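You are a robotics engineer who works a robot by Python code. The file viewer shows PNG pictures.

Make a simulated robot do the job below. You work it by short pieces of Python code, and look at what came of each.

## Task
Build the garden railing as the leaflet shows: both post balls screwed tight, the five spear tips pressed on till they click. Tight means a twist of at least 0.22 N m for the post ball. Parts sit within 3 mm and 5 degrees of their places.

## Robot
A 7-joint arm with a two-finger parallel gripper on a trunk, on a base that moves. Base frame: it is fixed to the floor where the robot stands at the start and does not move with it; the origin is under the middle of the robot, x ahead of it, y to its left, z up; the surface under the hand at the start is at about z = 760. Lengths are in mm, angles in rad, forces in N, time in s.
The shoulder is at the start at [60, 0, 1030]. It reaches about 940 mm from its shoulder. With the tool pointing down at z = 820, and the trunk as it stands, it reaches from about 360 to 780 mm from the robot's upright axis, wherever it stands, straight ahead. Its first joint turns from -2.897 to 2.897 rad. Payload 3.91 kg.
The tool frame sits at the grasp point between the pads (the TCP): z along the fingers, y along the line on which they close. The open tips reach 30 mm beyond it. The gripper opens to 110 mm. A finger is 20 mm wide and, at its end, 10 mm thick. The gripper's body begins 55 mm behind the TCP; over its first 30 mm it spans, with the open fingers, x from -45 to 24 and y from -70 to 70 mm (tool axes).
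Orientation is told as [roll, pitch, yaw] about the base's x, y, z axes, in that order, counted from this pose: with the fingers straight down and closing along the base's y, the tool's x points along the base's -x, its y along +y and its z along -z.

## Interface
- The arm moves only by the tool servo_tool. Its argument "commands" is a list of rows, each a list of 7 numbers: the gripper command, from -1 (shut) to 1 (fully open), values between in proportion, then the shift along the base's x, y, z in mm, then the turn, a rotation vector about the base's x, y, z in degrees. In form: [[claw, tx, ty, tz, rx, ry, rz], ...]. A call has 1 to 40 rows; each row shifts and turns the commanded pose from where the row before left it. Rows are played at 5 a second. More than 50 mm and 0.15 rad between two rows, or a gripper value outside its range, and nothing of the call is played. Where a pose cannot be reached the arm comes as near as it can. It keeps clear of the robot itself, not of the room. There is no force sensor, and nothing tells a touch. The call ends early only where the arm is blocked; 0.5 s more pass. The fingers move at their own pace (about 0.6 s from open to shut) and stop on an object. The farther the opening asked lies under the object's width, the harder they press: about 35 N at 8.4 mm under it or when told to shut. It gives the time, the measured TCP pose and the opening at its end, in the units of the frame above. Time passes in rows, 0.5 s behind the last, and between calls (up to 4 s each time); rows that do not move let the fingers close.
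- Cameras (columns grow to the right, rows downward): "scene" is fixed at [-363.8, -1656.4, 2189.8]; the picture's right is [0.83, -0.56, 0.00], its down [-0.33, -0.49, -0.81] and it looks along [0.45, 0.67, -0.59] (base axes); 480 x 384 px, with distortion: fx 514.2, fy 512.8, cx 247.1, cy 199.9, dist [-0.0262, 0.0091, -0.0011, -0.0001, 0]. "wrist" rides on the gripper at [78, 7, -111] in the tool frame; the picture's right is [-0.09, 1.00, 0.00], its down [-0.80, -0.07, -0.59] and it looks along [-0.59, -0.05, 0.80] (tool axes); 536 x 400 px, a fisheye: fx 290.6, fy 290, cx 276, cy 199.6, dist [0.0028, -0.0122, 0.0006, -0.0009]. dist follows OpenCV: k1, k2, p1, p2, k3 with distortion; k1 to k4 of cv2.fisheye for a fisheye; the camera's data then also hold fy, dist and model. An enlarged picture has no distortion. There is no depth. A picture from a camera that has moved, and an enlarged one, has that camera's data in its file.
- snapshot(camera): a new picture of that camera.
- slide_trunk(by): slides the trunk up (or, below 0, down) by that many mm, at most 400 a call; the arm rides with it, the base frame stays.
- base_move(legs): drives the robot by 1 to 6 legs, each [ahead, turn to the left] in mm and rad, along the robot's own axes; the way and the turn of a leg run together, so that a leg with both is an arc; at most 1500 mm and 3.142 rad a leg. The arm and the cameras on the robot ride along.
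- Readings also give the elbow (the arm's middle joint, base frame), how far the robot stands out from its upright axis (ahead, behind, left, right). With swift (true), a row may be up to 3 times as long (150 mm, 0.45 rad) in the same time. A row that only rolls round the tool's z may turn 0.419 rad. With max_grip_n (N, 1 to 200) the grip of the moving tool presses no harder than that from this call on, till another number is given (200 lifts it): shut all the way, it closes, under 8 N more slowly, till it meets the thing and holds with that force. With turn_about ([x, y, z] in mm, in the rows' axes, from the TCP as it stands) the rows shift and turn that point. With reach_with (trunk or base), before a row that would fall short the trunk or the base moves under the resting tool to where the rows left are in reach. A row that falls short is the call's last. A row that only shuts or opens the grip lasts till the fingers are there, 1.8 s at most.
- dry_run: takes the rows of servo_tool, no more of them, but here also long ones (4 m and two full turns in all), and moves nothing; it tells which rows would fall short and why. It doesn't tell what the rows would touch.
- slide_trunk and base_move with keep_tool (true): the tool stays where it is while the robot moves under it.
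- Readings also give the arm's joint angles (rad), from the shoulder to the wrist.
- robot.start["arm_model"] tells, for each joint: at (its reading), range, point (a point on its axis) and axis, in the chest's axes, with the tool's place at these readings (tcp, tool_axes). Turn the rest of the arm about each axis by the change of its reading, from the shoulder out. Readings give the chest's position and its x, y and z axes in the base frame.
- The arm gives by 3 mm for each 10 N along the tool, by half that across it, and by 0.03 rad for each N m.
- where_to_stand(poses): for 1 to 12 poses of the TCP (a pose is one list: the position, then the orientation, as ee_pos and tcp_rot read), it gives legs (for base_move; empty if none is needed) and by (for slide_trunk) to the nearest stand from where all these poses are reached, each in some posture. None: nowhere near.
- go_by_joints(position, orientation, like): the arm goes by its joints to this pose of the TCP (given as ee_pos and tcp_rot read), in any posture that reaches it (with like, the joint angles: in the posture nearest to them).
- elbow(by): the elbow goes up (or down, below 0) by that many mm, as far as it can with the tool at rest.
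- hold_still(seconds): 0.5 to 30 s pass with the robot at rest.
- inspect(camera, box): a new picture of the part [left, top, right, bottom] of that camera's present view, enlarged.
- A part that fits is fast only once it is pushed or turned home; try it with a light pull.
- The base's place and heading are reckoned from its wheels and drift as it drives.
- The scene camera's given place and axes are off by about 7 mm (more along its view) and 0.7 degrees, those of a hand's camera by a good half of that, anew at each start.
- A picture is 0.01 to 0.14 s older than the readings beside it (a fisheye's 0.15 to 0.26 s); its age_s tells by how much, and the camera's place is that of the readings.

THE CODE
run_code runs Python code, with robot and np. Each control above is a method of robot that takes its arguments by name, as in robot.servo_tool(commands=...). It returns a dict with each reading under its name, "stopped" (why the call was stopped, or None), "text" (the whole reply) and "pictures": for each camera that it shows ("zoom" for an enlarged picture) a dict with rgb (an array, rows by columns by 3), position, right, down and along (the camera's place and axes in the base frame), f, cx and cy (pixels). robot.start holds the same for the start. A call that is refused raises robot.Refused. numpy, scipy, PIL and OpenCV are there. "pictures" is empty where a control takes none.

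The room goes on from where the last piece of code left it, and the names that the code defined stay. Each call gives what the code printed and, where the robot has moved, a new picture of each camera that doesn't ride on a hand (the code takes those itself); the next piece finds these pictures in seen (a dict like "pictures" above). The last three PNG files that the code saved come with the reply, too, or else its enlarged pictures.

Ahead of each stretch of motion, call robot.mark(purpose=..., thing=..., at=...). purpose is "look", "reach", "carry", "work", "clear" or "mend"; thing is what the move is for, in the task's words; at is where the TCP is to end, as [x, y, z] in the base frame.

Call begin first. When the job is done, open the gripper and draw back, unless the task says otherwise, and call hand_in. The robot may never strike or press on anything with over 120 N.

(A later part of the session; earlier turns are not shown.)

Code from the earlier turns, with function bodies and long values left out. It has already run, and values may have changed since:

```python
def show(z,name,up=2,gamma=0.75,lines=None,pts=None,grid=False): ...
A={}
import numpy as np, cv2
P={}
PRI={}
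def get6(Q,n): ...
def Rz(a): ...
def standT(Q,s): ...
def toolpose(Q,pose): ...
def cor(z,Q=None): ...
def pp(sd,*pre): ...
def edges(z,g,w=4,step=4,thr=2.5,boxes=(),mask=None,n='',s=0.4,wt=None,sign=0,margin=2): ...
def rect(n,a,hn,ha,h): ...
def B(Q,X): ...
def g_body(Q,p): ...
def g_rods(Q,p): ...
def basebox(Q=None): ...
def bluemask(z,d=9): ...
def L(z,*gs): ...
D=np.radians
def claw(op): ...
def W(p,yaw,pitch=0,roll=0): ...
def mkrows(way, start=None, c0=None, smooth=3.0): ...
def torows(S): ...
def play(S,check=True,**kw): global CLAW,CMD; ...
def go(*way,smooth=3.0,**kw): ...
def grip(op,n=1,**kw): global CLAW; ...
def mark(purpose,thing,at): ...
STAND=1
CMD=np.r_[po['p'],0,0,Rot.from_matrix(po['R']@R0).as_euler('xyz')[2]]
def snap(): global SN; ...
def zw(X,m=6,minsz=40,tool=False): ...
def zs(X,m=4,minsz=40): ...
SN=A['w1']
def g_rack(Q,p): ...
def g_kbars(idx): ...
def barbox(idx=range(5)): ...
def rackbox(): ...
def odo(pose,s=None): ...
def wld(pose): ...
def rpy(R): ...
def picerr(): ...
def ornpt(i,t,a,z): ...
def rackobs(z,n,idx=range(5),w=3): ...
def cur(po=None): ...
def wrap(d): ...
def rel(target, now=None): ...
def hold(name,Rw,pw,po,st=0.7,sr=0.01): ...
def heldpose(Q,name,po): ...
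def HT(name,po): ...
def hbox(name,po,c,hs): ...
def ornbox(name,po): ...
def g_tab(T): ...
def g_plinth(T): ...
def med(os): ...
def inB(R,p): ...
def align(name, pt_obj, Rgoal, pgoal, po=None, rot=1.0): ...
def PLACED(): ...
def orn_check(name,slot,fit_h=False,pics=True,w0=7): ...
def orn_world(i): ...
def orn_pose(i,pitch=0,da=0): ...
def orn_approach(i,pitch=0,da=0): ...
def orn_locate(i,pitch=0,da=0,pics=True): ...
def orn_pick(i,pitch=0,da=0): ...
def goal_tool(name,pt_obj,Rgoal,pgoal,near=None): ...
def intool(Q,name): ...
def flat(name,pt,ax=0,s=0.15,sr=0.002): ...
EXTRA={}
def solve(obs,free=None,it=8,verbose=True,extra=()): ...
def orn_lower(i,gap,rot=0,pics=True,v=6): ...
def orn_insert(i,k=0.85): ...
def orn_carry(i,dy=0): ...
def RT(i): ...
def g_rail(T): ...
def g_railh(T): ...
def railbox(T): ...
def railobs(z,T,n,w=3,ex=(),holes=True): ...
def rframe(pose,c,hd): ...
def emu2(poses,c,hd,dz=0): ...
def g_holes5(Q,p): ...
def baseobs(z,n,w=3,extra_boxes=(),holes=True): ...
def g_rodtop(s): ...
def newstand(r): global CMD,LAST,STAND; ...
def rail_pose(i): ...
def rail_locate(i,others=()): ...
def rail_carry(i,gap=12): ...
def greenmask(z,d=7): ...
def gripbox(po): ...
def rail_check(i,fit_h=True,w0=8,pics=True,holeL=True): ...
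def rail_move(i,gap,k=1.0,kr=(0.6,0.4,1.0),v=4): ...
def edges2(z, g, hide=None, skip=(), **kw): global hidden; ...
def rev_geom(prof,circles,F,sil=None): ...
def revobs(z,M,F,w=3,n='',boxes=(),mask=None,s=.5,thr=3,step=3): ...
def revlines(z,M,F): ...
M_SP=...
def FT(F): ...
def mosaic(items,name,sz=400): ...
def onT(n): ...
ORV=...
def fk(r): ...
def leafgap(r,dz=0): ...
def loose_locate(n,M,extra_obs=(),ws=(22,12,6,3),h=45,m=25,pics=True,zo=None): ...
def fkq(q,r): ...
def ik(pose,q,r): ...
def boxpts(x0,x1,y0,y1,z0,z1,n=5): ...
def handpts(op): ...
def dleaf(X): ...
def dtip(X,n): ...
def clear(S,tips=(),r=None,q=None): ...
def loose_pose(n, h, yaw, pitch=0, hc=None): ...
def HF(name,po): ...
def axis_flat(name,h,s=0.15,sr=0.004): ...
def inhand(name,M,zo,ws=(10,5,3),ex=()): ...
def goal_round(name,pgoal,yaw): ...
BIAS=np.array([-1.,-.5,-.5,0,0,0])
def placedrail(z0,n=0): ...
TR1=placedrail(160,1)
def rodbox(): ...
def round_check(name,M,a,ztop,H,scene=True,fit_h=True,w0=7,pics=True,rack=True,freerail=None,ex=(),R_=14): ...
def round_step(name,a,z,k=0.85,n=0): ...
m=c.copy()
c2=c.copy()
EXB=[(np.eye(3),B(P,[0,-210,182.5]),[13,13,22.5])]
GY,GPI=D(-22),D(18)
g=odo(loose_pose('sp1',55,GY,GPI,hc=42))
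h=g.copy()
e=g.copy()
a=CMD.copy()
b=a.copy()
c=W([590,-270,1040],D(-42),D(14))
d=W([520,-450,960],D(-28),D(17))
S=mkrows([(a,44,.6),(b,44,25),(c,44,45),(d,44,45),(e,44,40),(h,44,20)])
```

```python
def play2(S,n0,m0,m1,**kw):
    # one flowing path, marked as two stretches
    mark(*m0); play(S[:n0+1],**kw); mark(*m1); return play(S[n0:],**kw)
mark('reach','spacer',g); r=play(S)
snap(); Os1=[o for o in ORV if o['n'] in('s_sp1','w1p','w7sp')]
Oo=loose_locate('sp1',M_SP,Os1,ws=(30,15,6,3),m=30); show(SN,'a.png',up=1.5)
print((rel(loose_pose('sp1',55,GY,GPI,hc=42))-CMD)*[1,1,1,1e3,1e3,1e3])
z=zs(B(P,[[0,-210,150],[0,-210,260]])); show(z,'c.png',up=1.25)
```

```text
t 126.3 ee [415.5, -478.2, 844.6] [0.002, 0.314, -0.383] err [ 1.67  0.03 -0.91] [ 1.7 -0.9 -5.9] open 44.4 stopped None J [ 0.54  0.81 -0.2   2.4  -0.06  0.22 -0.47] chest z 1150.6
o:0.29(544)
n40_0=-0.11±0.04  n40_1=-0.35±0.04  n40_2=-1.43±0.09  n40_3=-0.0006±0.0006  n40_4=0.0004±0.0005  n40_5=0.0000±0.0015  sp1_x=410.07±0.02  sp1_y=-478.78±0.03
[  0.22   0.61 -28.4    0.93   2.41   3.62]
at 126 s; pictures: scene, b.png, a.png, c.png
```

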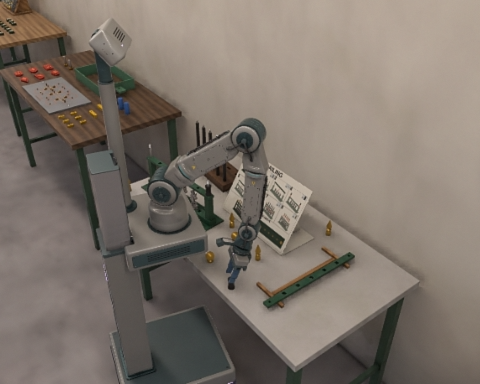

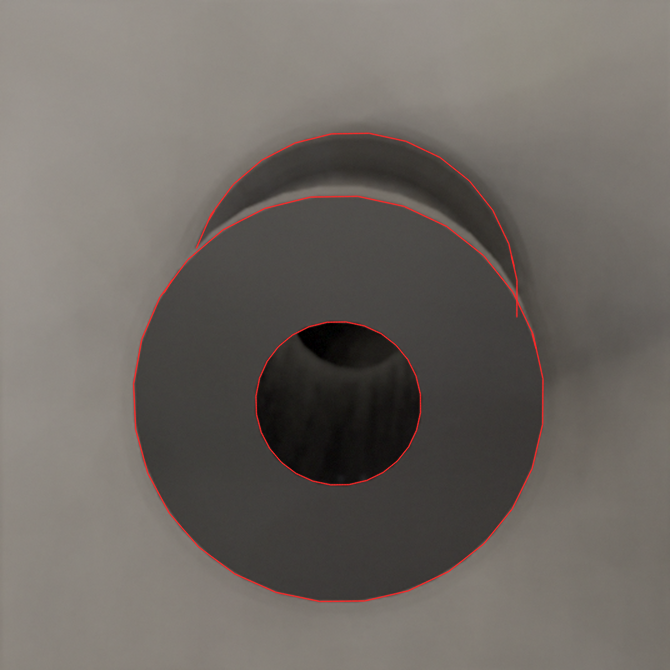

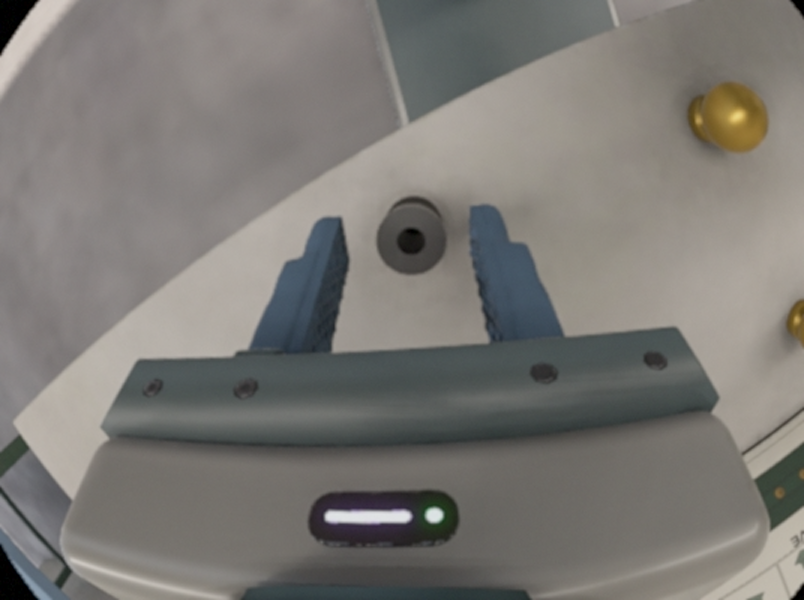

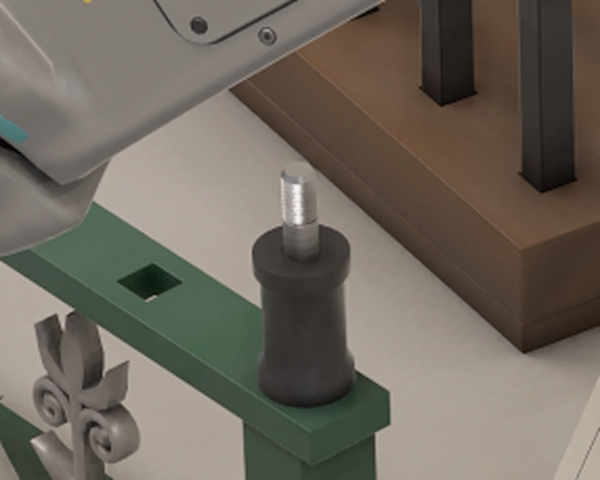

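```python
A['w8b2']=zw([[417,-307,762],[417,-307,805]],m=25)
def loose_pick(n,M,tg,hc,old,name,op=37,H=45,m=30,f=6,lim=(2.2,1.8)):
    c=rel(tg); c[3:]=CMD[3:]; c[:2]=CMD[:2]+0.75*(c[:2]-CMD[:2])
    go((c,op,12),smooth=2)
    snap(); Oo=loose_locate(n,M,old,ws=(30,15,6,3),m=m,pics=False,h=H); po=SN['pose']
    Rt,pt=toolpose(P,po); q=Rt.T@(onT(n)(P)[1]+[0,0,hc]-pt); print('part in tool',q)
    if abs(q[0])>lim[0] or abs(q[1])>lim[1]: raise RuntimeError('off centre')
    hold(name,np.eye(3),onT(n)(P)[1],po,st=[.7,.7,.4],sr=[.008,.008,1e-4])
    return grip(0,max_grip_n=f)
r=loose_pick('sp1',M_SP,loose_pose('sp1',55,GY,GPI,hc=42),42,Os1,'hs1'); assert 24<r['opening']<30
EXTRA['hs1']=axis_flat('hs1',42); snap(); zo=zw(FT(HF('hs1',SN['pose']))(P,[[0,0,0],[0,0,45]]),m=35)
Oh=inhand('hs1',M_SP,zo,ws=(16,8,3)); med(Oh); print(get6(P,'hs1_')*[1,1,1,1e3,1e3,1e3])
h=goal_round('hs1',B(P,[0,210,233.3+6]),D(-10))-BIAS
a=CMD.copy(); a[2]+=25; b=CMD.copy(); b[:3]+=[35,-5,110]; c=W([590,-330,1050],D(-20),GPI); d=W([600,-100,1105],D(-17),GPI); e=h.copy(); e[:3]+=[25,-60,50]; f=h.copy(); f[2]+=18
S=mkrows([(a,0,15),(b,0,40),(c,0,45),(d,0,45),(e,0,45),(f,0,25),(h,0,8)]); clear(S,['tp3'])
mark('carry','spacer',B(P,[0,210,160+55])); r=play(S,max_grip_n=10)
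Oa,zo,zz=round_check('hs1',M_SP,210,233.3,45,scene=False,w0=9); show(SN,'a.png',up=1.5)
z=zs(B(P,[[0,210,150],[0,210,300]])); show(cor(z),'c.png',up=1.25,lines=np.concatenate([revlines(z,M_SP,HF('hs1',SN['pose'])),L(z,g_rods)]))
```

```text
t 127.7 ee [413.4, -477.7, 815.8] [0.002, 0.314, -0.383] err [-0.6   0.07 -1.31] [ 1.7 -0.9 -5.9] open 38.4 stopped None J [ 0.55  0.9  -0.19  2.37 -0.06  0.16 -0.46] chest z 1150.6
o:0.30(648)
n41_0=0.46±0.03  n41_1=-1.15±0.03  n41_2=1.04±0.06  n41_3=-0.0014±0.0006  n41_4=0.0002±0.0005  n41_5=0.0001±0.0015  sp1_x=410.07±0.02  sp1_y=-478.78±0.03
part in tool [-1.56  0.35 14.2 ]
t 129.3 ee [413.4, -477.9, 816.2] [0.002, 0.314, -0.383] err [-0.6  -0.13 -0.91] [ 1.7 -0.9 -5.9] open 26.4 stopped None J [ 0.55  0.9  -0.19  2.37 -0.06  0.16 -0.46] chest z 1150.6
ih:0.30(444)
[-0.52 -0.05  0.93  0.79 -0.27  0.  ]
{'fore-leaf': 244, 'wrist-leaf': 200, 'body-leaf': 183, 'wall': 368, 'table': 25, 'body-tp3': 123, 'cam-leaf': 292, 'cam-tp3': 217, 'fing-leaf': 199, 'fing-tp3': 132} q [-1.15  0.8   0.35  1.33  0.06  1.12  1.33]
t 136.0 ee [482.2, 320.6, 1055.5] [-0.006, 0.314, -0.173] err [ 0.24 -0.95 -1.65] [-3.1  1.6 -3.2] open 26.4 stopped None J [-1.15  0.79  0.34  1.33  0.08  1.12  1.32] chest z 1150.3
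oB:0.43(195) oRe:0.85(100) bB:0.60(185) bRe:0.87(112) bRh:0.23(22) ih:0.33(346)
bottom rel. target [ -0.11   0.22   6.39 -13.7    2.67] tilt [ 2.33 13.76] h [-0.22 -0.38  0.46 -4.02 -5.  ] true-cmd [ -1.19   0.52   0.34 -11.67   3.81 -10.1 ]
at 136 s; pictures: scene, b.png, a.png, c.png
```

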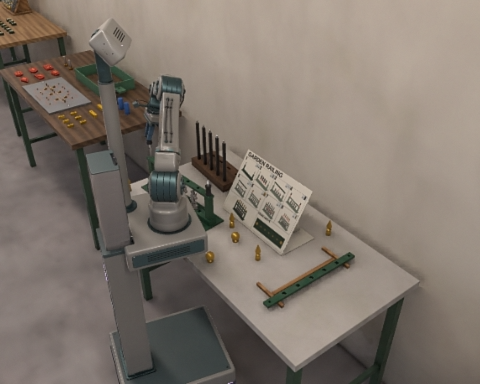

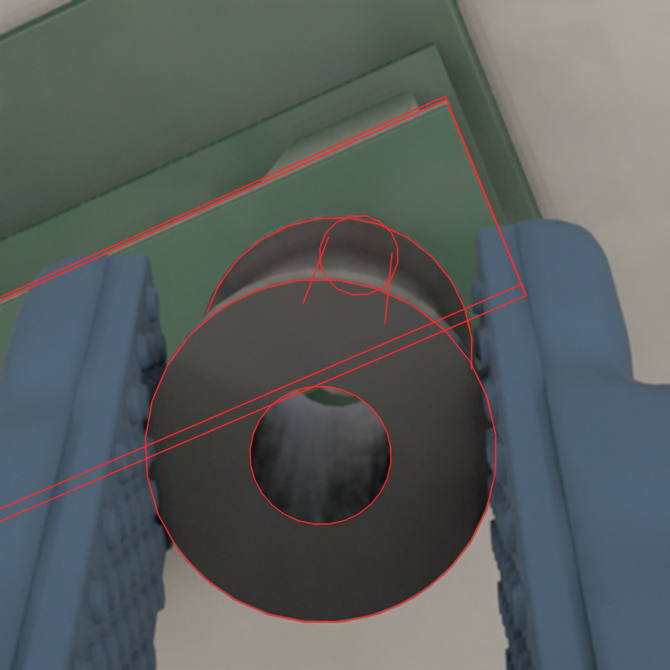

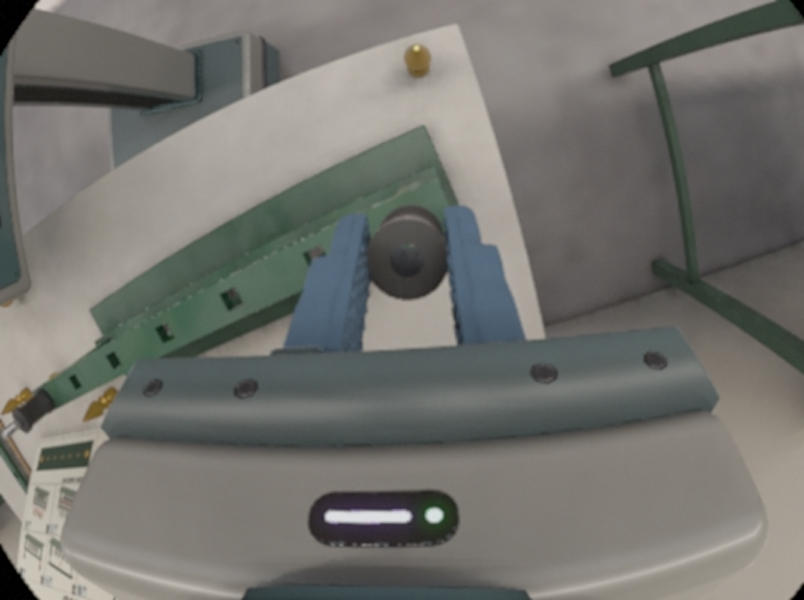

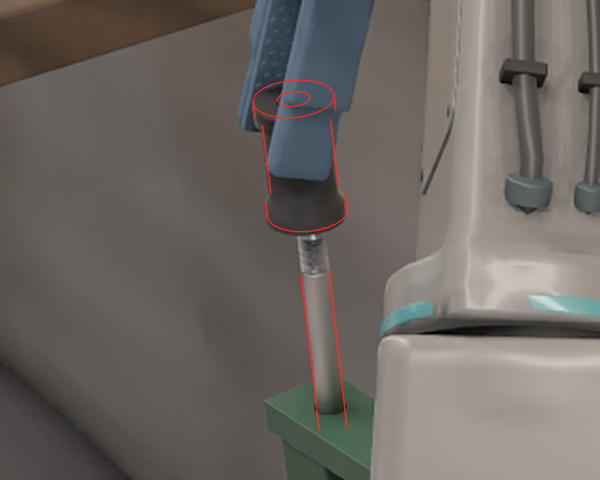

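```python
pid=f"n{SN['pose']['id']}_"
for i in range(6): P[f'{pid}{i}']=0
PRI['pr1_w']=(0,.0015)
Oa,zo,zz=round_check('hs1',M_SP,210,233.3,45,scene=True,w0=7,freerail='pr1',pics=False)
zl=zw(B(P,[[-60,-240,0],[-60,140,0],[0,-140,160],[0,140,160]])); gb=gripbox(SN['pose'])
for t in range(2):
    Ol=railobs(zl,TR1,'l',w=4,ex=gb+EXB)+[edges(zl,g_body,w=4,boxes=basebox()+PLACED()+railbox(TR1)+gb,mask=bluemask(zl),n='lB',s=.8,step=6)]
    sd=solve(Oa+Ol,free=[pid,'hs1','pr1'],verbose=False)
med(Oa+Ol); pp(sd,''); R,p=heldpose(P,'hs1',SN['pose']); print(inB(R,p)[:5]-[0,210,233.3,0,0])
show(cor(zz),'c.png',up=1.5,lines=np.concatenate([revlines(zz,M_SP,HF('hs1',SN['pose'])),L(zz,g_rods,g_rail(TR1))])); show(cor(zl),'b.png',up=1.5,lines=L(zl,g_rail(TR1),g_railh(TR1)))
```

```text
oB:0.34(187) oRe:0.67(100) bB:0.55(185) bRe:0.75(116) bRh:0.78(21) ih:0.45(351) sc:0.24(48) sRe:0.61(33) sRh:0.61(8)
bottom rel. target [ -0.84  -0.1    5.16 -11.72   0.97] tilt [ 0.67 11.74] h [-0.26 -0.38  0.16 -3.07 -2.75] true-cmd [-2.02 -0.   -0.58 -9.1   0.49 -8.58]
pr1_a=-0.06±0.11  pr1_n=-0.50±0.15  pr1_w=0.0006±0.0007  pr1_z=-0.06±0.09
oB:0.28(187) oRe:0.81(100) bB:0.53(185) bRe:0.84(116) bRh:0.64(21) ih:0.48(351) sc:0.25(48) sRe:0.60(33) sRh:0.53(8) le:0.88(272) lh:0.48(94) lB:0.73(296)
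hs1_0=-0.25±0.03  hs1_1=-0.39±0.03  hs1_2=0.10±0.07  hs1_3=-0.0030±0.0007  hs1_4=-0.0026±0.0007  hs1_5=0.0000±0.0001  n43_0=-2.34±0.07  n43_1=-0.26±0.10  n43_2=0.56±0.11  n43_3=-0.0014±0.0003  n43_4=-0.0006±0.0003  n43_5=-0.0006±0.0003  pr1_a=-0.23±0.06  pr1_n=-0.69±0.07  pr1_w=0.0000±0.0003  pr1_z=0.02±0.06
[ -1.02  -0.39   5.38 -10.4    0.39]
at 136 s; pictures: c.png, b.png
```

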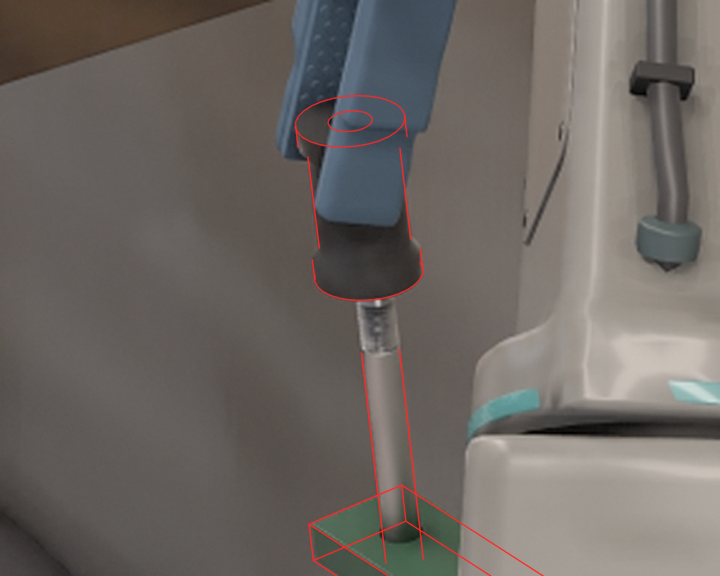

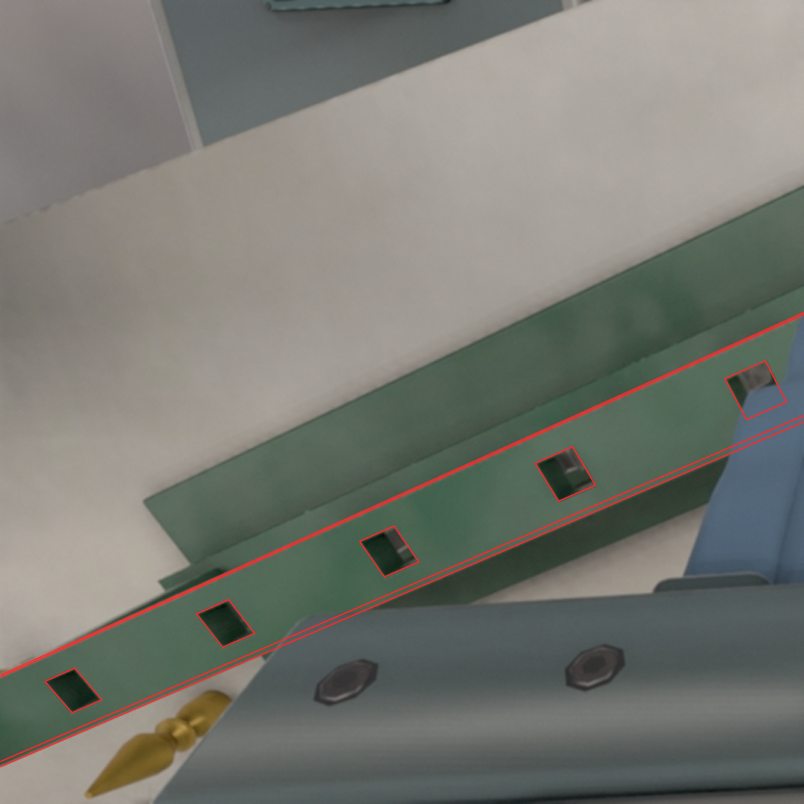

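```python
c=round_step('hs1',210,233.3+2.5,k=0.7); c2=c.copy(); c2[2]-=10
go((c,0,3),(c2,0,3.5),smooth=1.2)
Oa,zo,zz=round_check('hs1',M_SP,210,233.3,45)
R,p=heldpose(P,'hs1',SN['pose'])
if inB(R,p)[2]-233.3<-5.5:
    c=round_step('hs1',210,168,k=0.5); m=c.copy(); m[2]=CMD[2]-10; c2=c.copy(); c2[2]-=8.8
    go((m,0,8),(c,0,13),(c2,0,5),smooth=2)
    Oa,zo,zz=round_check('hs1',M_SP,210,160.2,45,w0=6)
```

```text
t 137.4 ee [482.2, 322.2, 1044.1] [-0.006, 0.314, -0.173] err [-0.42  0.26 -0.17] [-3.1  1.6 -3.2] open 26.4 stopped None J [-1.15  0.81  0.33  1.34  0.07  1.1   1.32] chest z 1150.3
oB:0.28(177) oRe:1.38(108) bB:0.56(192) bRe:0.46(122) bRh:0.74(26) ih:0.57(329) sc:0.45(41)
bottom rel. target [  0.8    0.57  -6.84 -10.75  -0.93] tilt [-1.2  10.72] h [-0.18 -0.38  0.02 -3.02 -3.07] true-cmd [-1.32  0.46  0.45 -7.62 -0.65 -7.03]
t 139.4 ee [484.0, 321.2, 978.4] [-0.006, 0.316, -0.173] err [ 1.73 -0.39  1.39] [-2.7  3.5 -3.2] open 26.4 stopped None J [-1.16  0.9   0.32  1.37  0.07  0.98  1.28] chest z 1150.4
oB:0.42(98) oRe:0.25(56) bB:0.84(166) bRe:1.15(102) bRh:0.45(40) rod:1.69(8) ih:0.40(358) sc:0.30(40)
bottom rel. target [  0.31  -0.78  -0.27 -11.13   6.88] tilt [ 6.6  11.29] h [-0.56 -0.21  0.42 -0.17  2.98] true-cmd [ -0.78  -0.53   0.78 -11.27  -0.2  -11.06]
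at 139 s; pictures: scene, b.png, c.png
```

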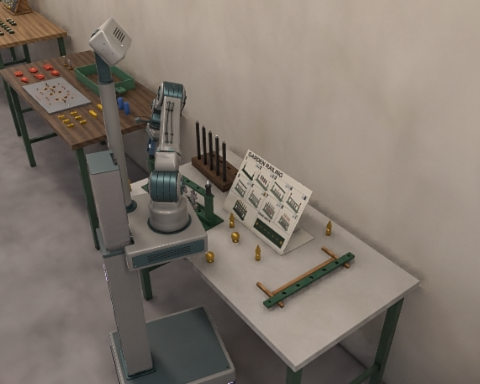

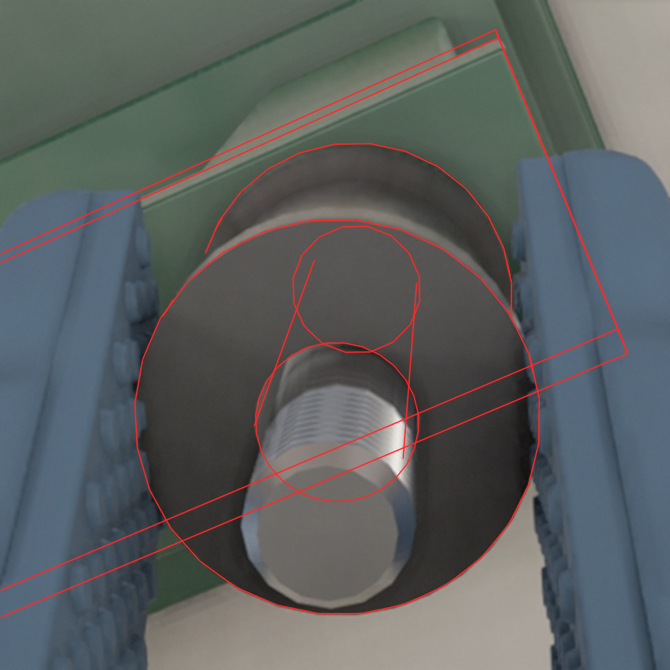

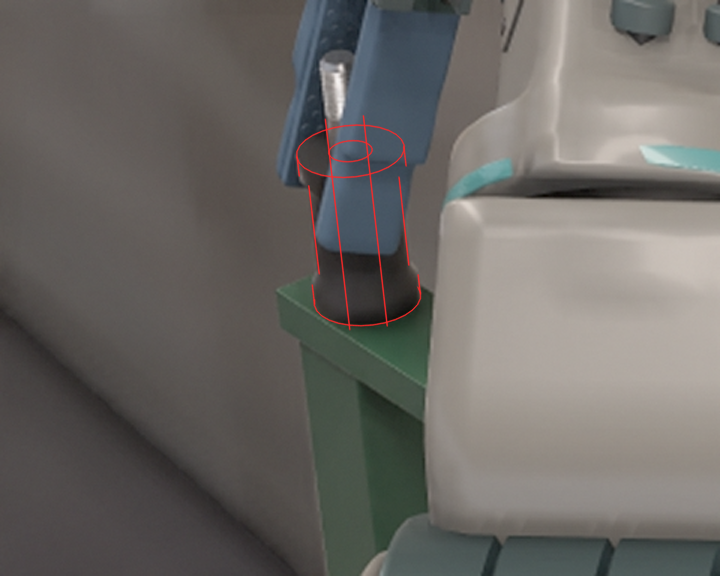

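```python
EXB=[(np.eye(3),B(P,[0,s*210,182.5]),[13,13,22.5]) for s in(1,-1)]
g=odo(rail_pose(2)); a=CMD.copy(); a[2]+=1.5; b=a.copy(); b[2]+=70; c=W([560,150,1085],D(-8),D(12)); d=W([620,-300,1080],D(-2),D(4)); e=g.copy(); e[2]=960; e[1]+=25; e[0]-=10; f=g.copy(); f[2]+=80; h=g.copy(); h[2]+=30
S=mkrows([(a,46,.6),(b,46,25),(c,46,45),(d,46,47),(e,46,45),(f,46,40),(h,46,22)]); clear(S,['tp3'])
mark('reach','rail',g); r=play(S,max_grip_n=200)
Ok=rail_locate(2)
```

```text
{'fore-leaf': 195, 'wrist-leaf': 159, 'body-leaf': 136, 'wall': 316, 'table': 42, 'body-tp3': 187, 'cam-leaf': 218, 'cam-tp3': 221, 'fing-leaf': 122, 'fing-tp3': 155} q [ 0.51  1.01 -0.06  1.6   0.1   0.53 -0.9 ]
t 146.9 ee [684.2, -627.3, 830.2] [-0.005, 0.004, 0.048] err [ 1.16 -0.18 -2.07] [-5.2  3.7 -4.9] open 46.1 stopped None J [ 0.51  1.01 -0.05  1.6   0.08  0.53 -0.87] chest z 1150.3
ae:0.31(460) ah:0.50(161) b2e:0.20(446) b2h:0.44(111)
to grasp [  0.71   0.55 -28.83   6.1    3.51   5.22] true-cmd [-0.71 -0.55 -1.17 -6.1  -3.51 -5.22]
at 147 s; pictures: scene, b.png
```

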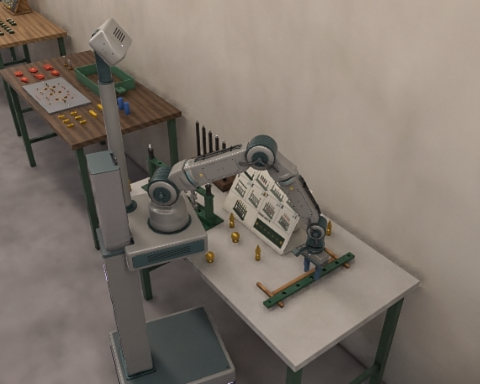

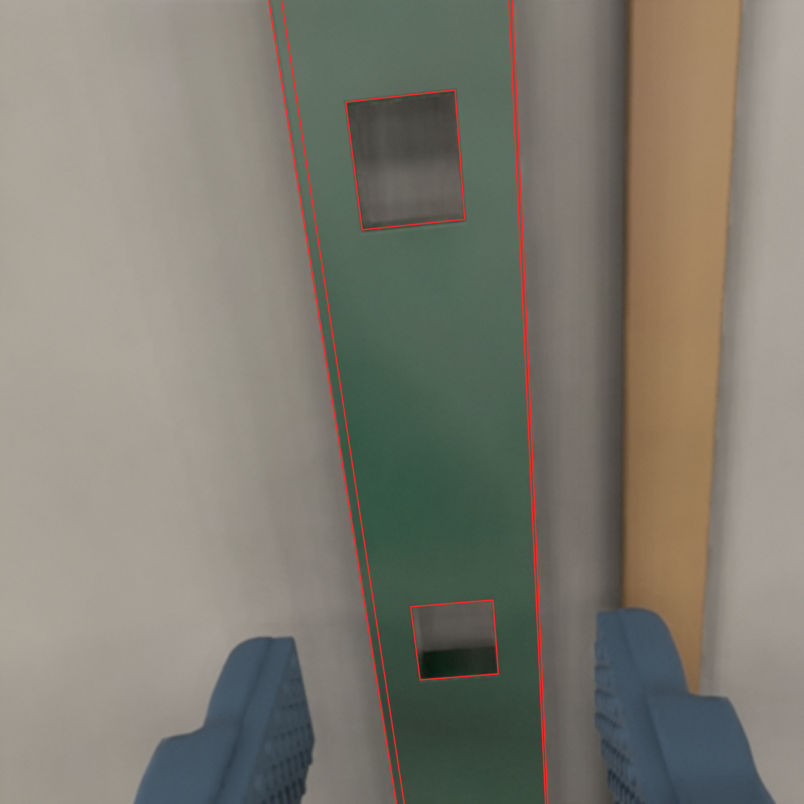

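```python
c=rel(rail_pose(2)); c[3:]=CMD[3:]+0.6*(c[3:]-CMD[3:])
go((c,40,15),smooth=2); r=grip(0); assert 27<r['opening']<32
Ok=rail_locate(2)
hold('hr2',Rz(P['r2_a']),RT(2)(P,[0,0,0]),SN['pose'],st=[1,0.7,0.7],sr=[0.01,0.01,0.01])
BIAS=np.array([-1.5,-0.9,-0.8,0,0,0])
rail_carry(2,gap=8)
Oa,z1,zR,zL=rail_check(2,w0=10); T=HT('hr2',SN['pose'])
show(cor(z1),'a.png',up=1.25,lines=L(z1,g_rail(T),g_railh(T),g_railh(TR1)))
```

```text
t 148.1 ee [684.5, -627.6, 803.6] [-0.002, 0.003, 0.053] err [ 0.75 -1.03  0.16] [-5.7  0.6 -3. ] open 40.9 stopped None J [ 0.52  1.08 -0.04  1.57  0.07  0.5  -0.88] chest z 1150.3
t 148.7 ee [683.8, -627.0, 801.8] [-0.002, 0.003, 0.053] err [ 0.05 -0.43 -1.64] [-5.7  0.6 -3. ] open 29.7 stopped None J [ 0.52  1.08 -0.04  1.57  0.07  0.5  -0.88] chest z 1150.3
ae:0.43(817) ah:0.52(154) b2e:0.18(668) b2h:0.47(91)
to grasp [ 0.35  0.08 -0.95  1.27  8.78 -2.19] true-cmd [ -1.06  -0.63  -0.22  -4.94 -10.88  -0.94]
t 156.2 ee [515.0, 115.5, 1032.1] [0.002, -0.007, -1.404] err [ 1.96 -0.16 -0.46] [ 2.3 -2.9  2.1] open 29.8 stopped None J [-1.03  0.4   0.23  2.09 -0.14  0.68  2.54] chest z 1150.1
we:1.30(695) wh:0.84(156) k:0.37(223) bars:0.33(386) base:0.43(70) Re:0.37(245) Rh:0.16(59) Le:0.31(126) Lh:0.22(22) Me:0.28(290) Mh:0.16(86)
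L hole underside rel. rod top [-0.59 -0.81  5.8 ]
R hole underside rel. rod top [ 1.56 -0.79  8.75]
rot [-7.03  5.14  5.1 ] h [-0.35 -0.23  0.18 -5.85  8.04  0.89] true-cmd [-0.6  -1.22 -1.7   2.88 -1.17  4.19]
at 156 s; pictures: scene, b.png, c.png, a.png
```

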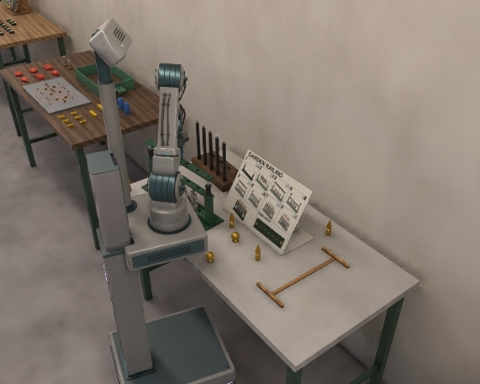

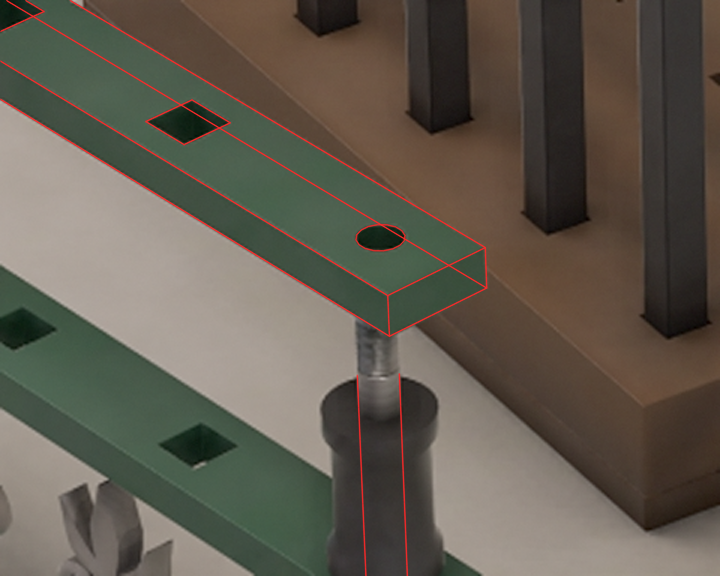

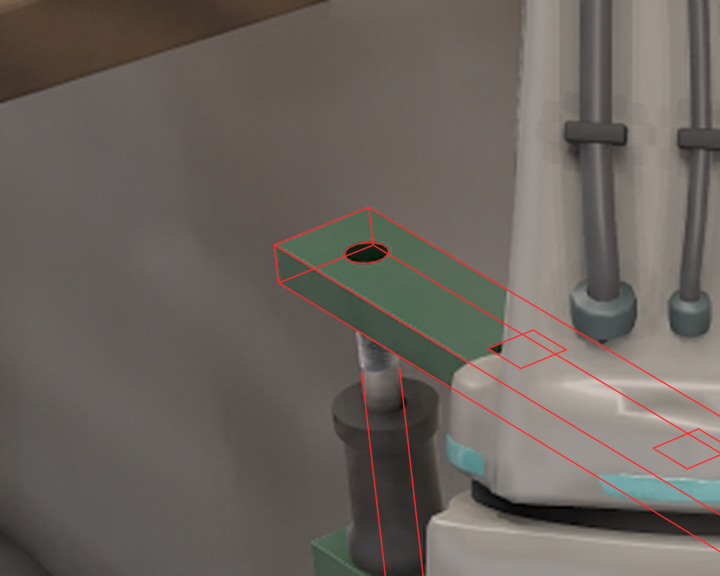

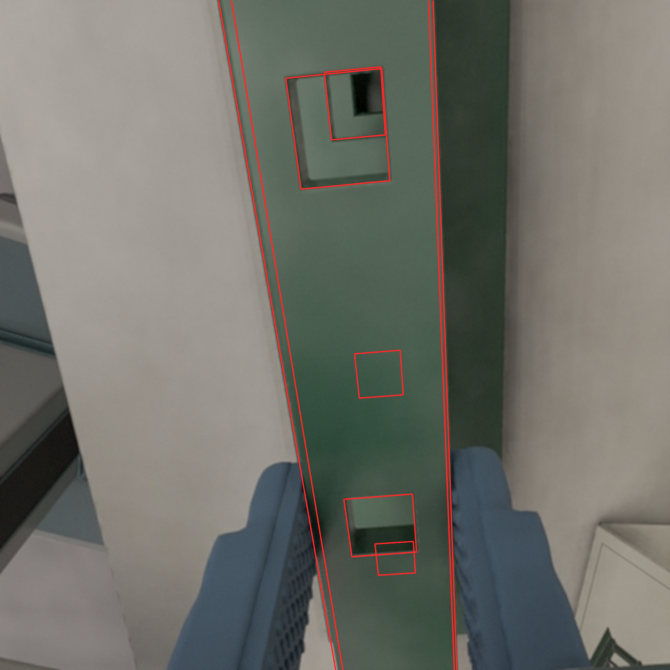

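```python
for i in range(6): PRI[f'hr2_{i}']=(0,1.5 if i<3 else 0.02)
T=HT('hr2',SN['pose']); gb=gripbox(SN['pose'])
for w_ in(10,6,3):
    Ow=railobs(z1,T,'w',w=w_,ex=gb); Ow=[edges(z1,lambda Q,p:T(Q,rect(0,0,Q['rW'],Q['rL'],0)),w=w_,boxes=gb,mask=bluemask(z1),n='top',s=.5,step=5,thr=8)]+Ow[1:]
    solve(Ow,free=['hr2'],verbose=False)
med(Ow); print(get6(P,'hr2_')*[1,1,1,1e3,1e3,1e3], intool(P,'hr2'))
Oa,z1,zR,zL=rail_check(2,w0=4,pics=False); T=HT('hr2',SN['pose'])
show(cor(z1),'a.png',up=2,lines=L(z1,lambda Q,p:T(Q,rect(0,0,Q['rW'],Q['rL'],0)),g_railh(T)))
```

```text
top:0.33(1066) wh:0.25(156)
[-0.58 -0.04 -0.   25.7  49.13 -4.45] (array([[-0.01,  1.  , -0.03],
       [ 1.  ,  0.01,  0.05],
       [ 0.05, -0.03, -1.  ]]), array([-0.24, -0.49, 16.95]))
we:0.21(1401) wh:0.33(155) k:0.36(225) bars:0.48(406) base:0.54(70) Re:1.96(17) Rh:0.57(16) Le:0.88(31) Lh:1.46(12) Me:2.15(38) Mh:0.78(29)
L hole underside rel. rod top [ 2.25  1.99 13.25]
R hole underside rel. rod top [-2.68  2.16  2.41]
rot [ 26.05  42.53 -11.21] h [-0.68 -0.03  0.01 27.54 43.55 -6.78] true-cmd [-0.88  1.06 -1.    0.95 -1.6  -4.42]
at 156 s; pictures: a.png
```

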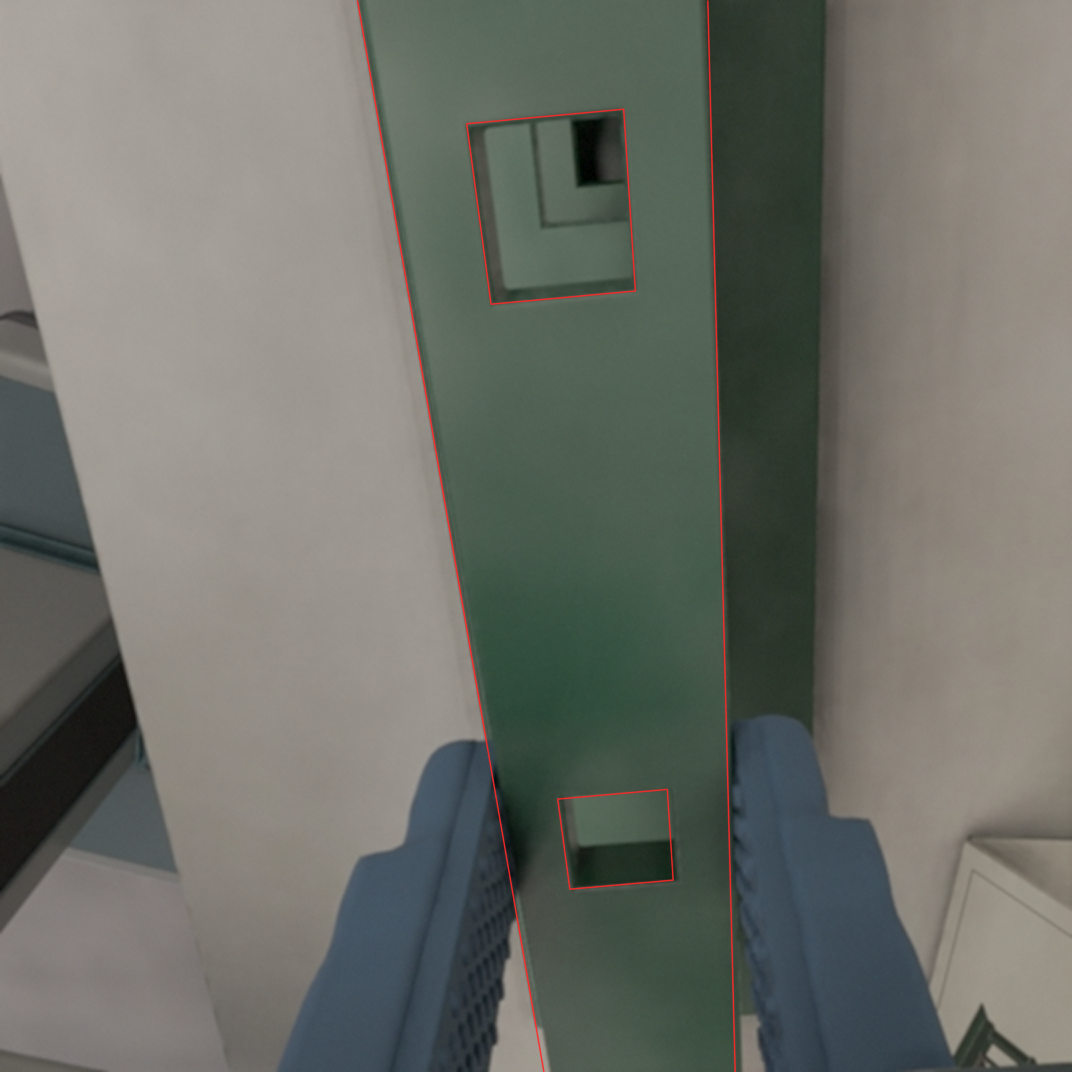

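```python
for i,v in enumerate([-0.35,-0.23,0.18,-5.85e-3,8.04e-3,0.89e-3]): P[f'hr2_{i}']=v; PRI[f'hr2_{i}']=(0,0.8 if i<3 else 0.01)
pid=f"n{SN['pose']['id']}_"
for i in range(6): P[f'{pid}{i}']=0
_railobs=railobs
def railobs(z,T,n,w=3,ex=(),holes=True):
    o=_railobs(z,T,n,w,ex,holes)
    return [x for x in o if x['n']!='we']
EXTRA['hr2']=flat('hr2',[0,0,-6],s=0.2,sr=0.003)
Oa,z1,zR,zL=rail_check(2,w0=8); print(EXTRA['hr2'](P))
```

```text
wh:0.79(157) k:0.31(222) bars:0.26(371) base:0.17(71) Re:0.34(245) Rh:0.20(59) Le:0.29(126) Lh:0.24(22) Me:0.23(290) Mh:0.16(86)
L hole underside rel. rod top [-0.34 -0.54  5.59]
R hole underside rel. rod top [ 1.82 -0.52  8.53]
rot [-6.99  0.93  5.15] h [-0.2  -0.38 -0.57 -6.74  2.65  2.85] true-cmd [-0.58 -0.82 -1.17  1.72 -0.25  2.29]
[-0.61  0.23  0.46]
at 156 s; pictures: b.png, c.png
```

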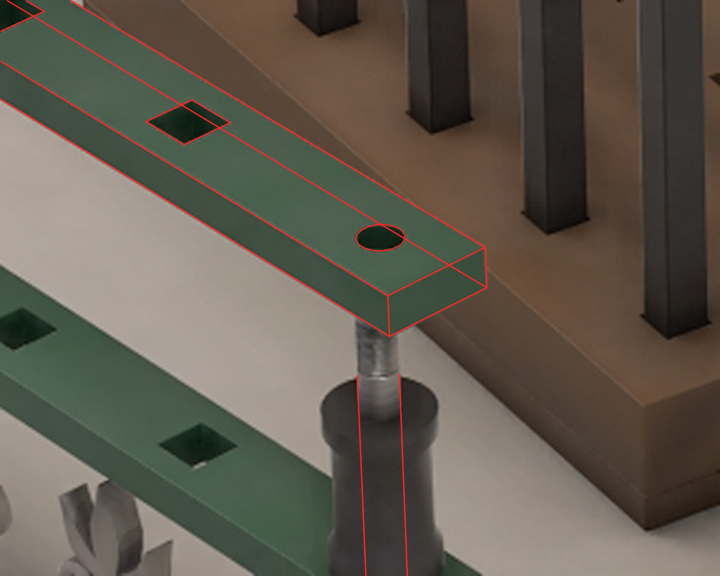

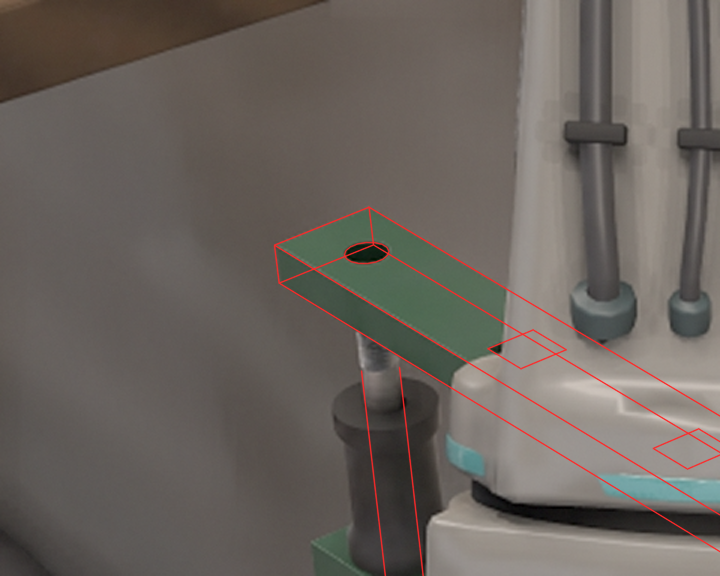

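```python
c=rail_move(2,3.2,k=0.8,kr=(0.7,0,0.75)); m=c.copy(); m[2]+=0.4*(CMD[2]-c[2])
go((m,0,3),(c,0,3),smooth=1.2)
Oa,z1,zR,zL=rail_check(2,w0=8,pics=False)
```

```text
step [-0.63  0.21 -3.86  0.    4.89 -3.86]
t 157.1 ee [512.5, 114.3, 1026.8] [-0.001, -0.007, -1.413] err [ 0.09 -1.57 -1.9 ] [-3.  -0.8 -3.1] open 29.8 stopped None J [-1.04  0.4   0.22  2.09 -0.15  0.67  2.55] chest z 1150.1
wh:0.65(159) k:0.29(186) bars:0.30(1067) base:0.16(73) Re:0.35(237) Rh:0.17(58) Le:0.16(122) Lh:0.27(20) Me:0.25(293) Mh:0.21(86)
L hole underside rel. rod top [-0.26 -1.02  2.58]
R hole underside rel. rod top [-2.07 -1.01  6.  ]
rot [-8.13  0.57 -4.31] h [-0.25 -0.36 -0.56 -7.72  2.04  2.74] true-cmd [-1.7  -1.8  -0.09  1.5  -5.3  -3.19]
at 157 s; pictures: scene, 433_zoom.png, 434_zoom.png, 435_zoom.png
```

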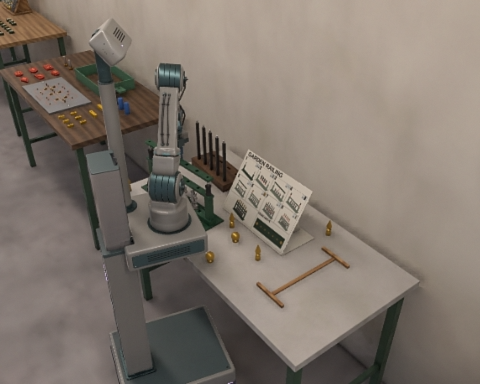

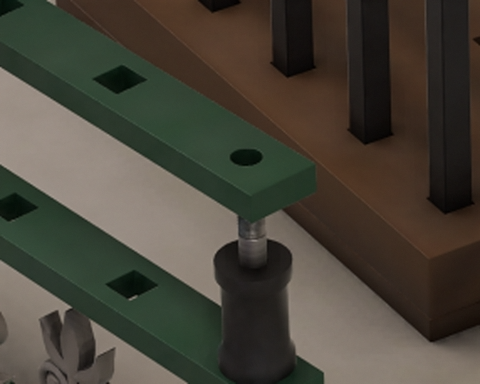

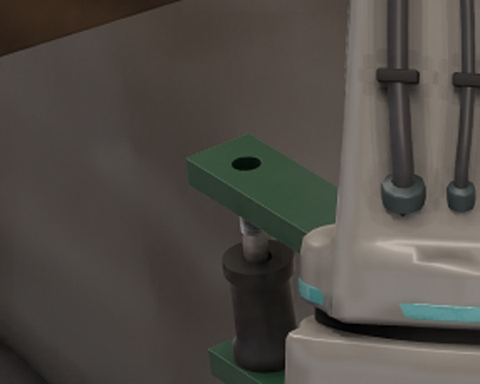

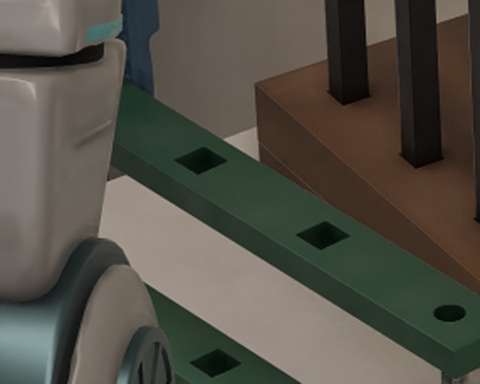

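```python
c=rail_move(2,3.2,k=0.7,kr=(0,0,0.45))
go((c,0,1.5),smooth=1)
Oa,z1,zR,zL=rail_check(2,w0=8,pics=True)
```

```text
step [ 0.69  0.83 -1.09 -0.01  0.    1.94]
t 158.0 ee [514.2, 115.2, 1027.9] [-0.001, -0.007, -1.413] err [ 1.11 -1.5   0.28] [-3.  -0.8 -5. ] open 29.8 stopped None J [-1.04  0.41  0.22  2.09 -0.15  0.67  2.56] chest z 1150.1
wh:0.86(157) k:0.19(224) bars:0.30(387) base:0.13(72) Re:0.37(239) Rh:0.19(58) Le:0.22(122) Lh:0.23(21) Me:0.24(290) Mh:0.19(86)
L hole underside rel. rod top [0.65 0.11 1.43]
R hole underside rel. rod top [-1.12  0.13  4.7 ]
rot [-7.79  1.48 -4.21] h [-0.22 -0.41 -0.64 -6.88  0.51  2.72] true-cmd [-1.64 -1.31 -0.15 -0.94 -5.8  -5.  ]
at 158 s; pictures: scene, b.png, c.png
```

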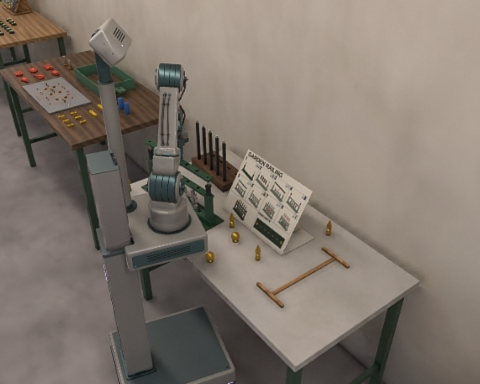

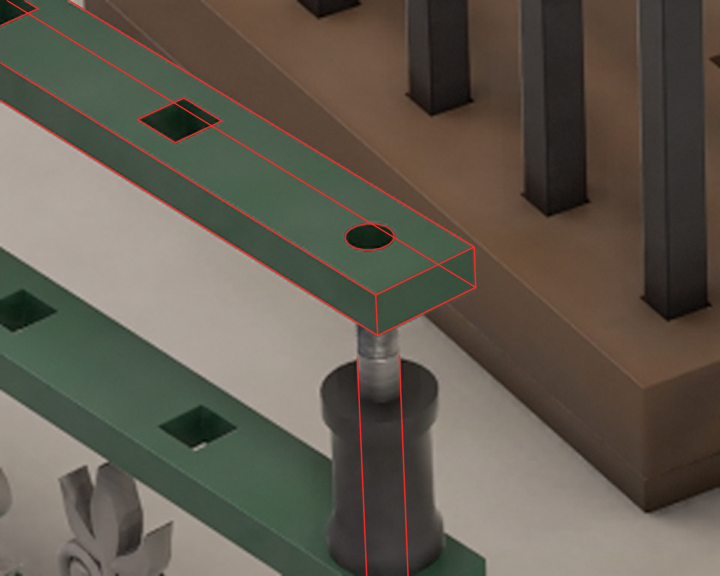

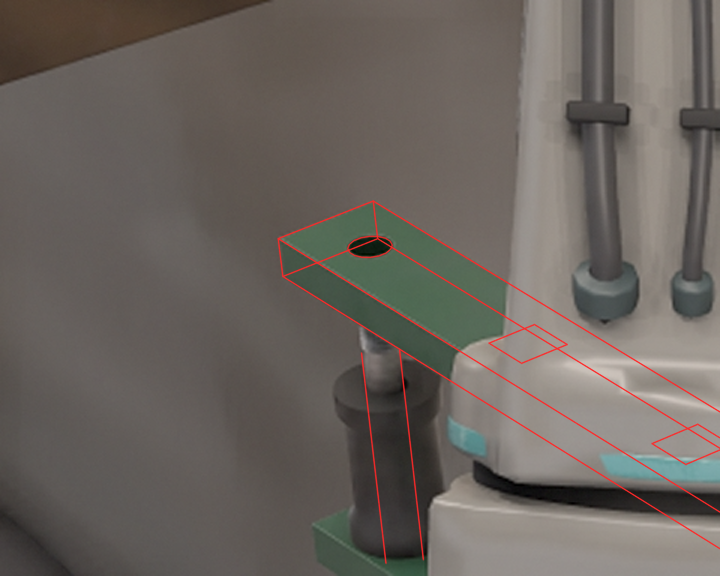

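```python
c=CMD.copy(); c[2]-=3.2; c2=c.copy(); c2[0]+=0.5; c2[1]+=0.08; c2[2]-=1.2; c3=c2.copy(); c3[2]-=6.5
go((c,0,2),(c2,0,1.3),(c3,0,2.5),smooth=1)
Oa,z1,zR,zL=rail_check(2,w0=8,pics=True)
```

```text
t 159.7 ee [514.2, 116.3, 1016.3] [-0.001, -0.007, -1.411] err [ 0.61 -0.48 -0.42] [-3.  -0.8 -3. ] open 29.8 stopped None J [-1.04  0.43  0.22  2.09 -0.16  0.64  2.56] chest z 1150.1
wh:0.84(148) k:0.28(176) bars:0.13(995) base:0.23(159) Re:0.18(243) Rh:0.15(59) Le:0.14(118) Lh:0.30(15) Me:0.43(296) Mh:0.21(85)
L hole underside rel. rod top [ 0.54  0.5  -8.99]
R hole underside rel. rod top [ 0.43  0.51 -6.3 ]
rot [-6.4   1.68 -0.27] h [-0.18 -0.39 -0.64 -6.18  1.63  3.62] true-cmd [-1.55 -0.95  0.04 -0.03 -5.11 -1.97]
at 160 s; pictures: scene, b.png, c.png
```

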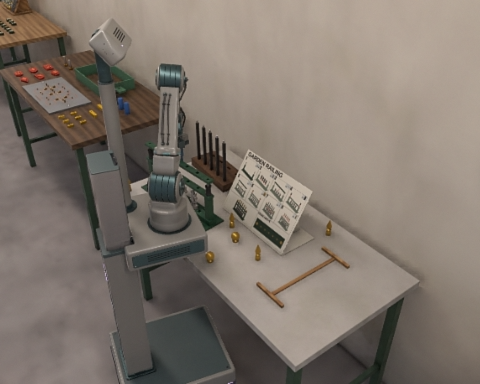

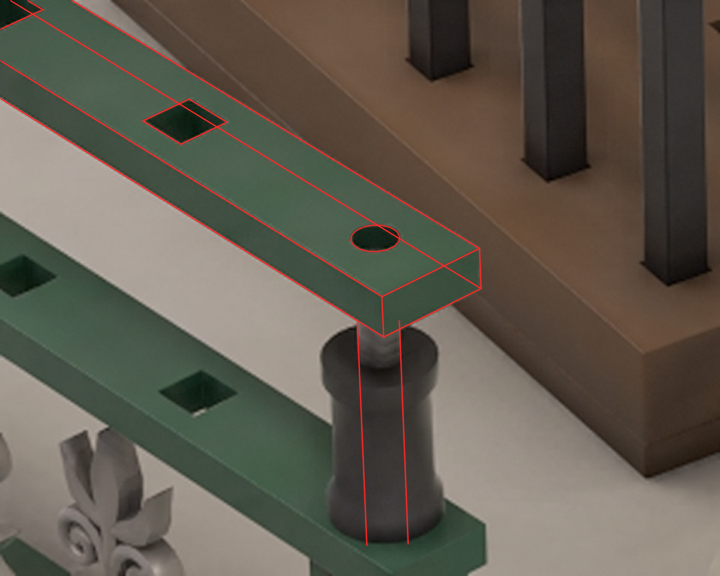

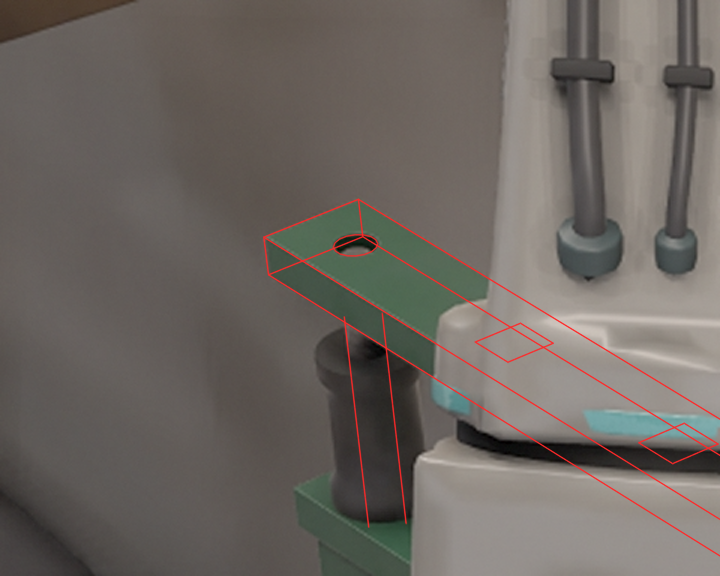

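```python
c=CMD.copy(); c[:3]+=Rz(P['b_a'])@[-0.6,-0.35,-14]; c2=c.copy(); c2[2]-=7.9
go((c,0,6),(c2,0,4),smooth=1.5)
Oa,z1,zR,zL=rail_check(2,w0=8,pics=True); T=HT('hr2',SN['pose'])
show(cor(z1),'a.png',up=1.25,lines=L(z1,g_railh(T),g_railh(TR1),g_holes5))
```

```text
t 161.1 ee [515.1, 115.0, 1007.2] [0.007, -0.001, -1.41] err [ 2.04 -1.34 12.38] [ 4.2 -7.7 -2. ] open 29.8 stopped None J [-1.05  0.45  0.21  2.09 -0.16  0.61  2.56] chest z 1149.6
wh:0.80(153) k:0.21(176) bars:0.23(531) base:0.17(154) Re:0.39(235) Rh:0.26(48) Le:0.11(117) Lh:1.02(12) Me:0.19(291) Mh:0.23(84)
L hole underside rel. rod top [  0.72   0.81 -15.48]
R hole underside rel. rod top [  0.92   0.81 -15.54]
rot [ 0.14 -1.58  0.48] h [-0.07 -0.3  -0.27 -2.37  1.23  5.42] true-cmd [-0.88 -0.4  13.71  2.81 -2.38 -3.03]
at 161 s; pictures: scene, b.png, c.png, a.png
```

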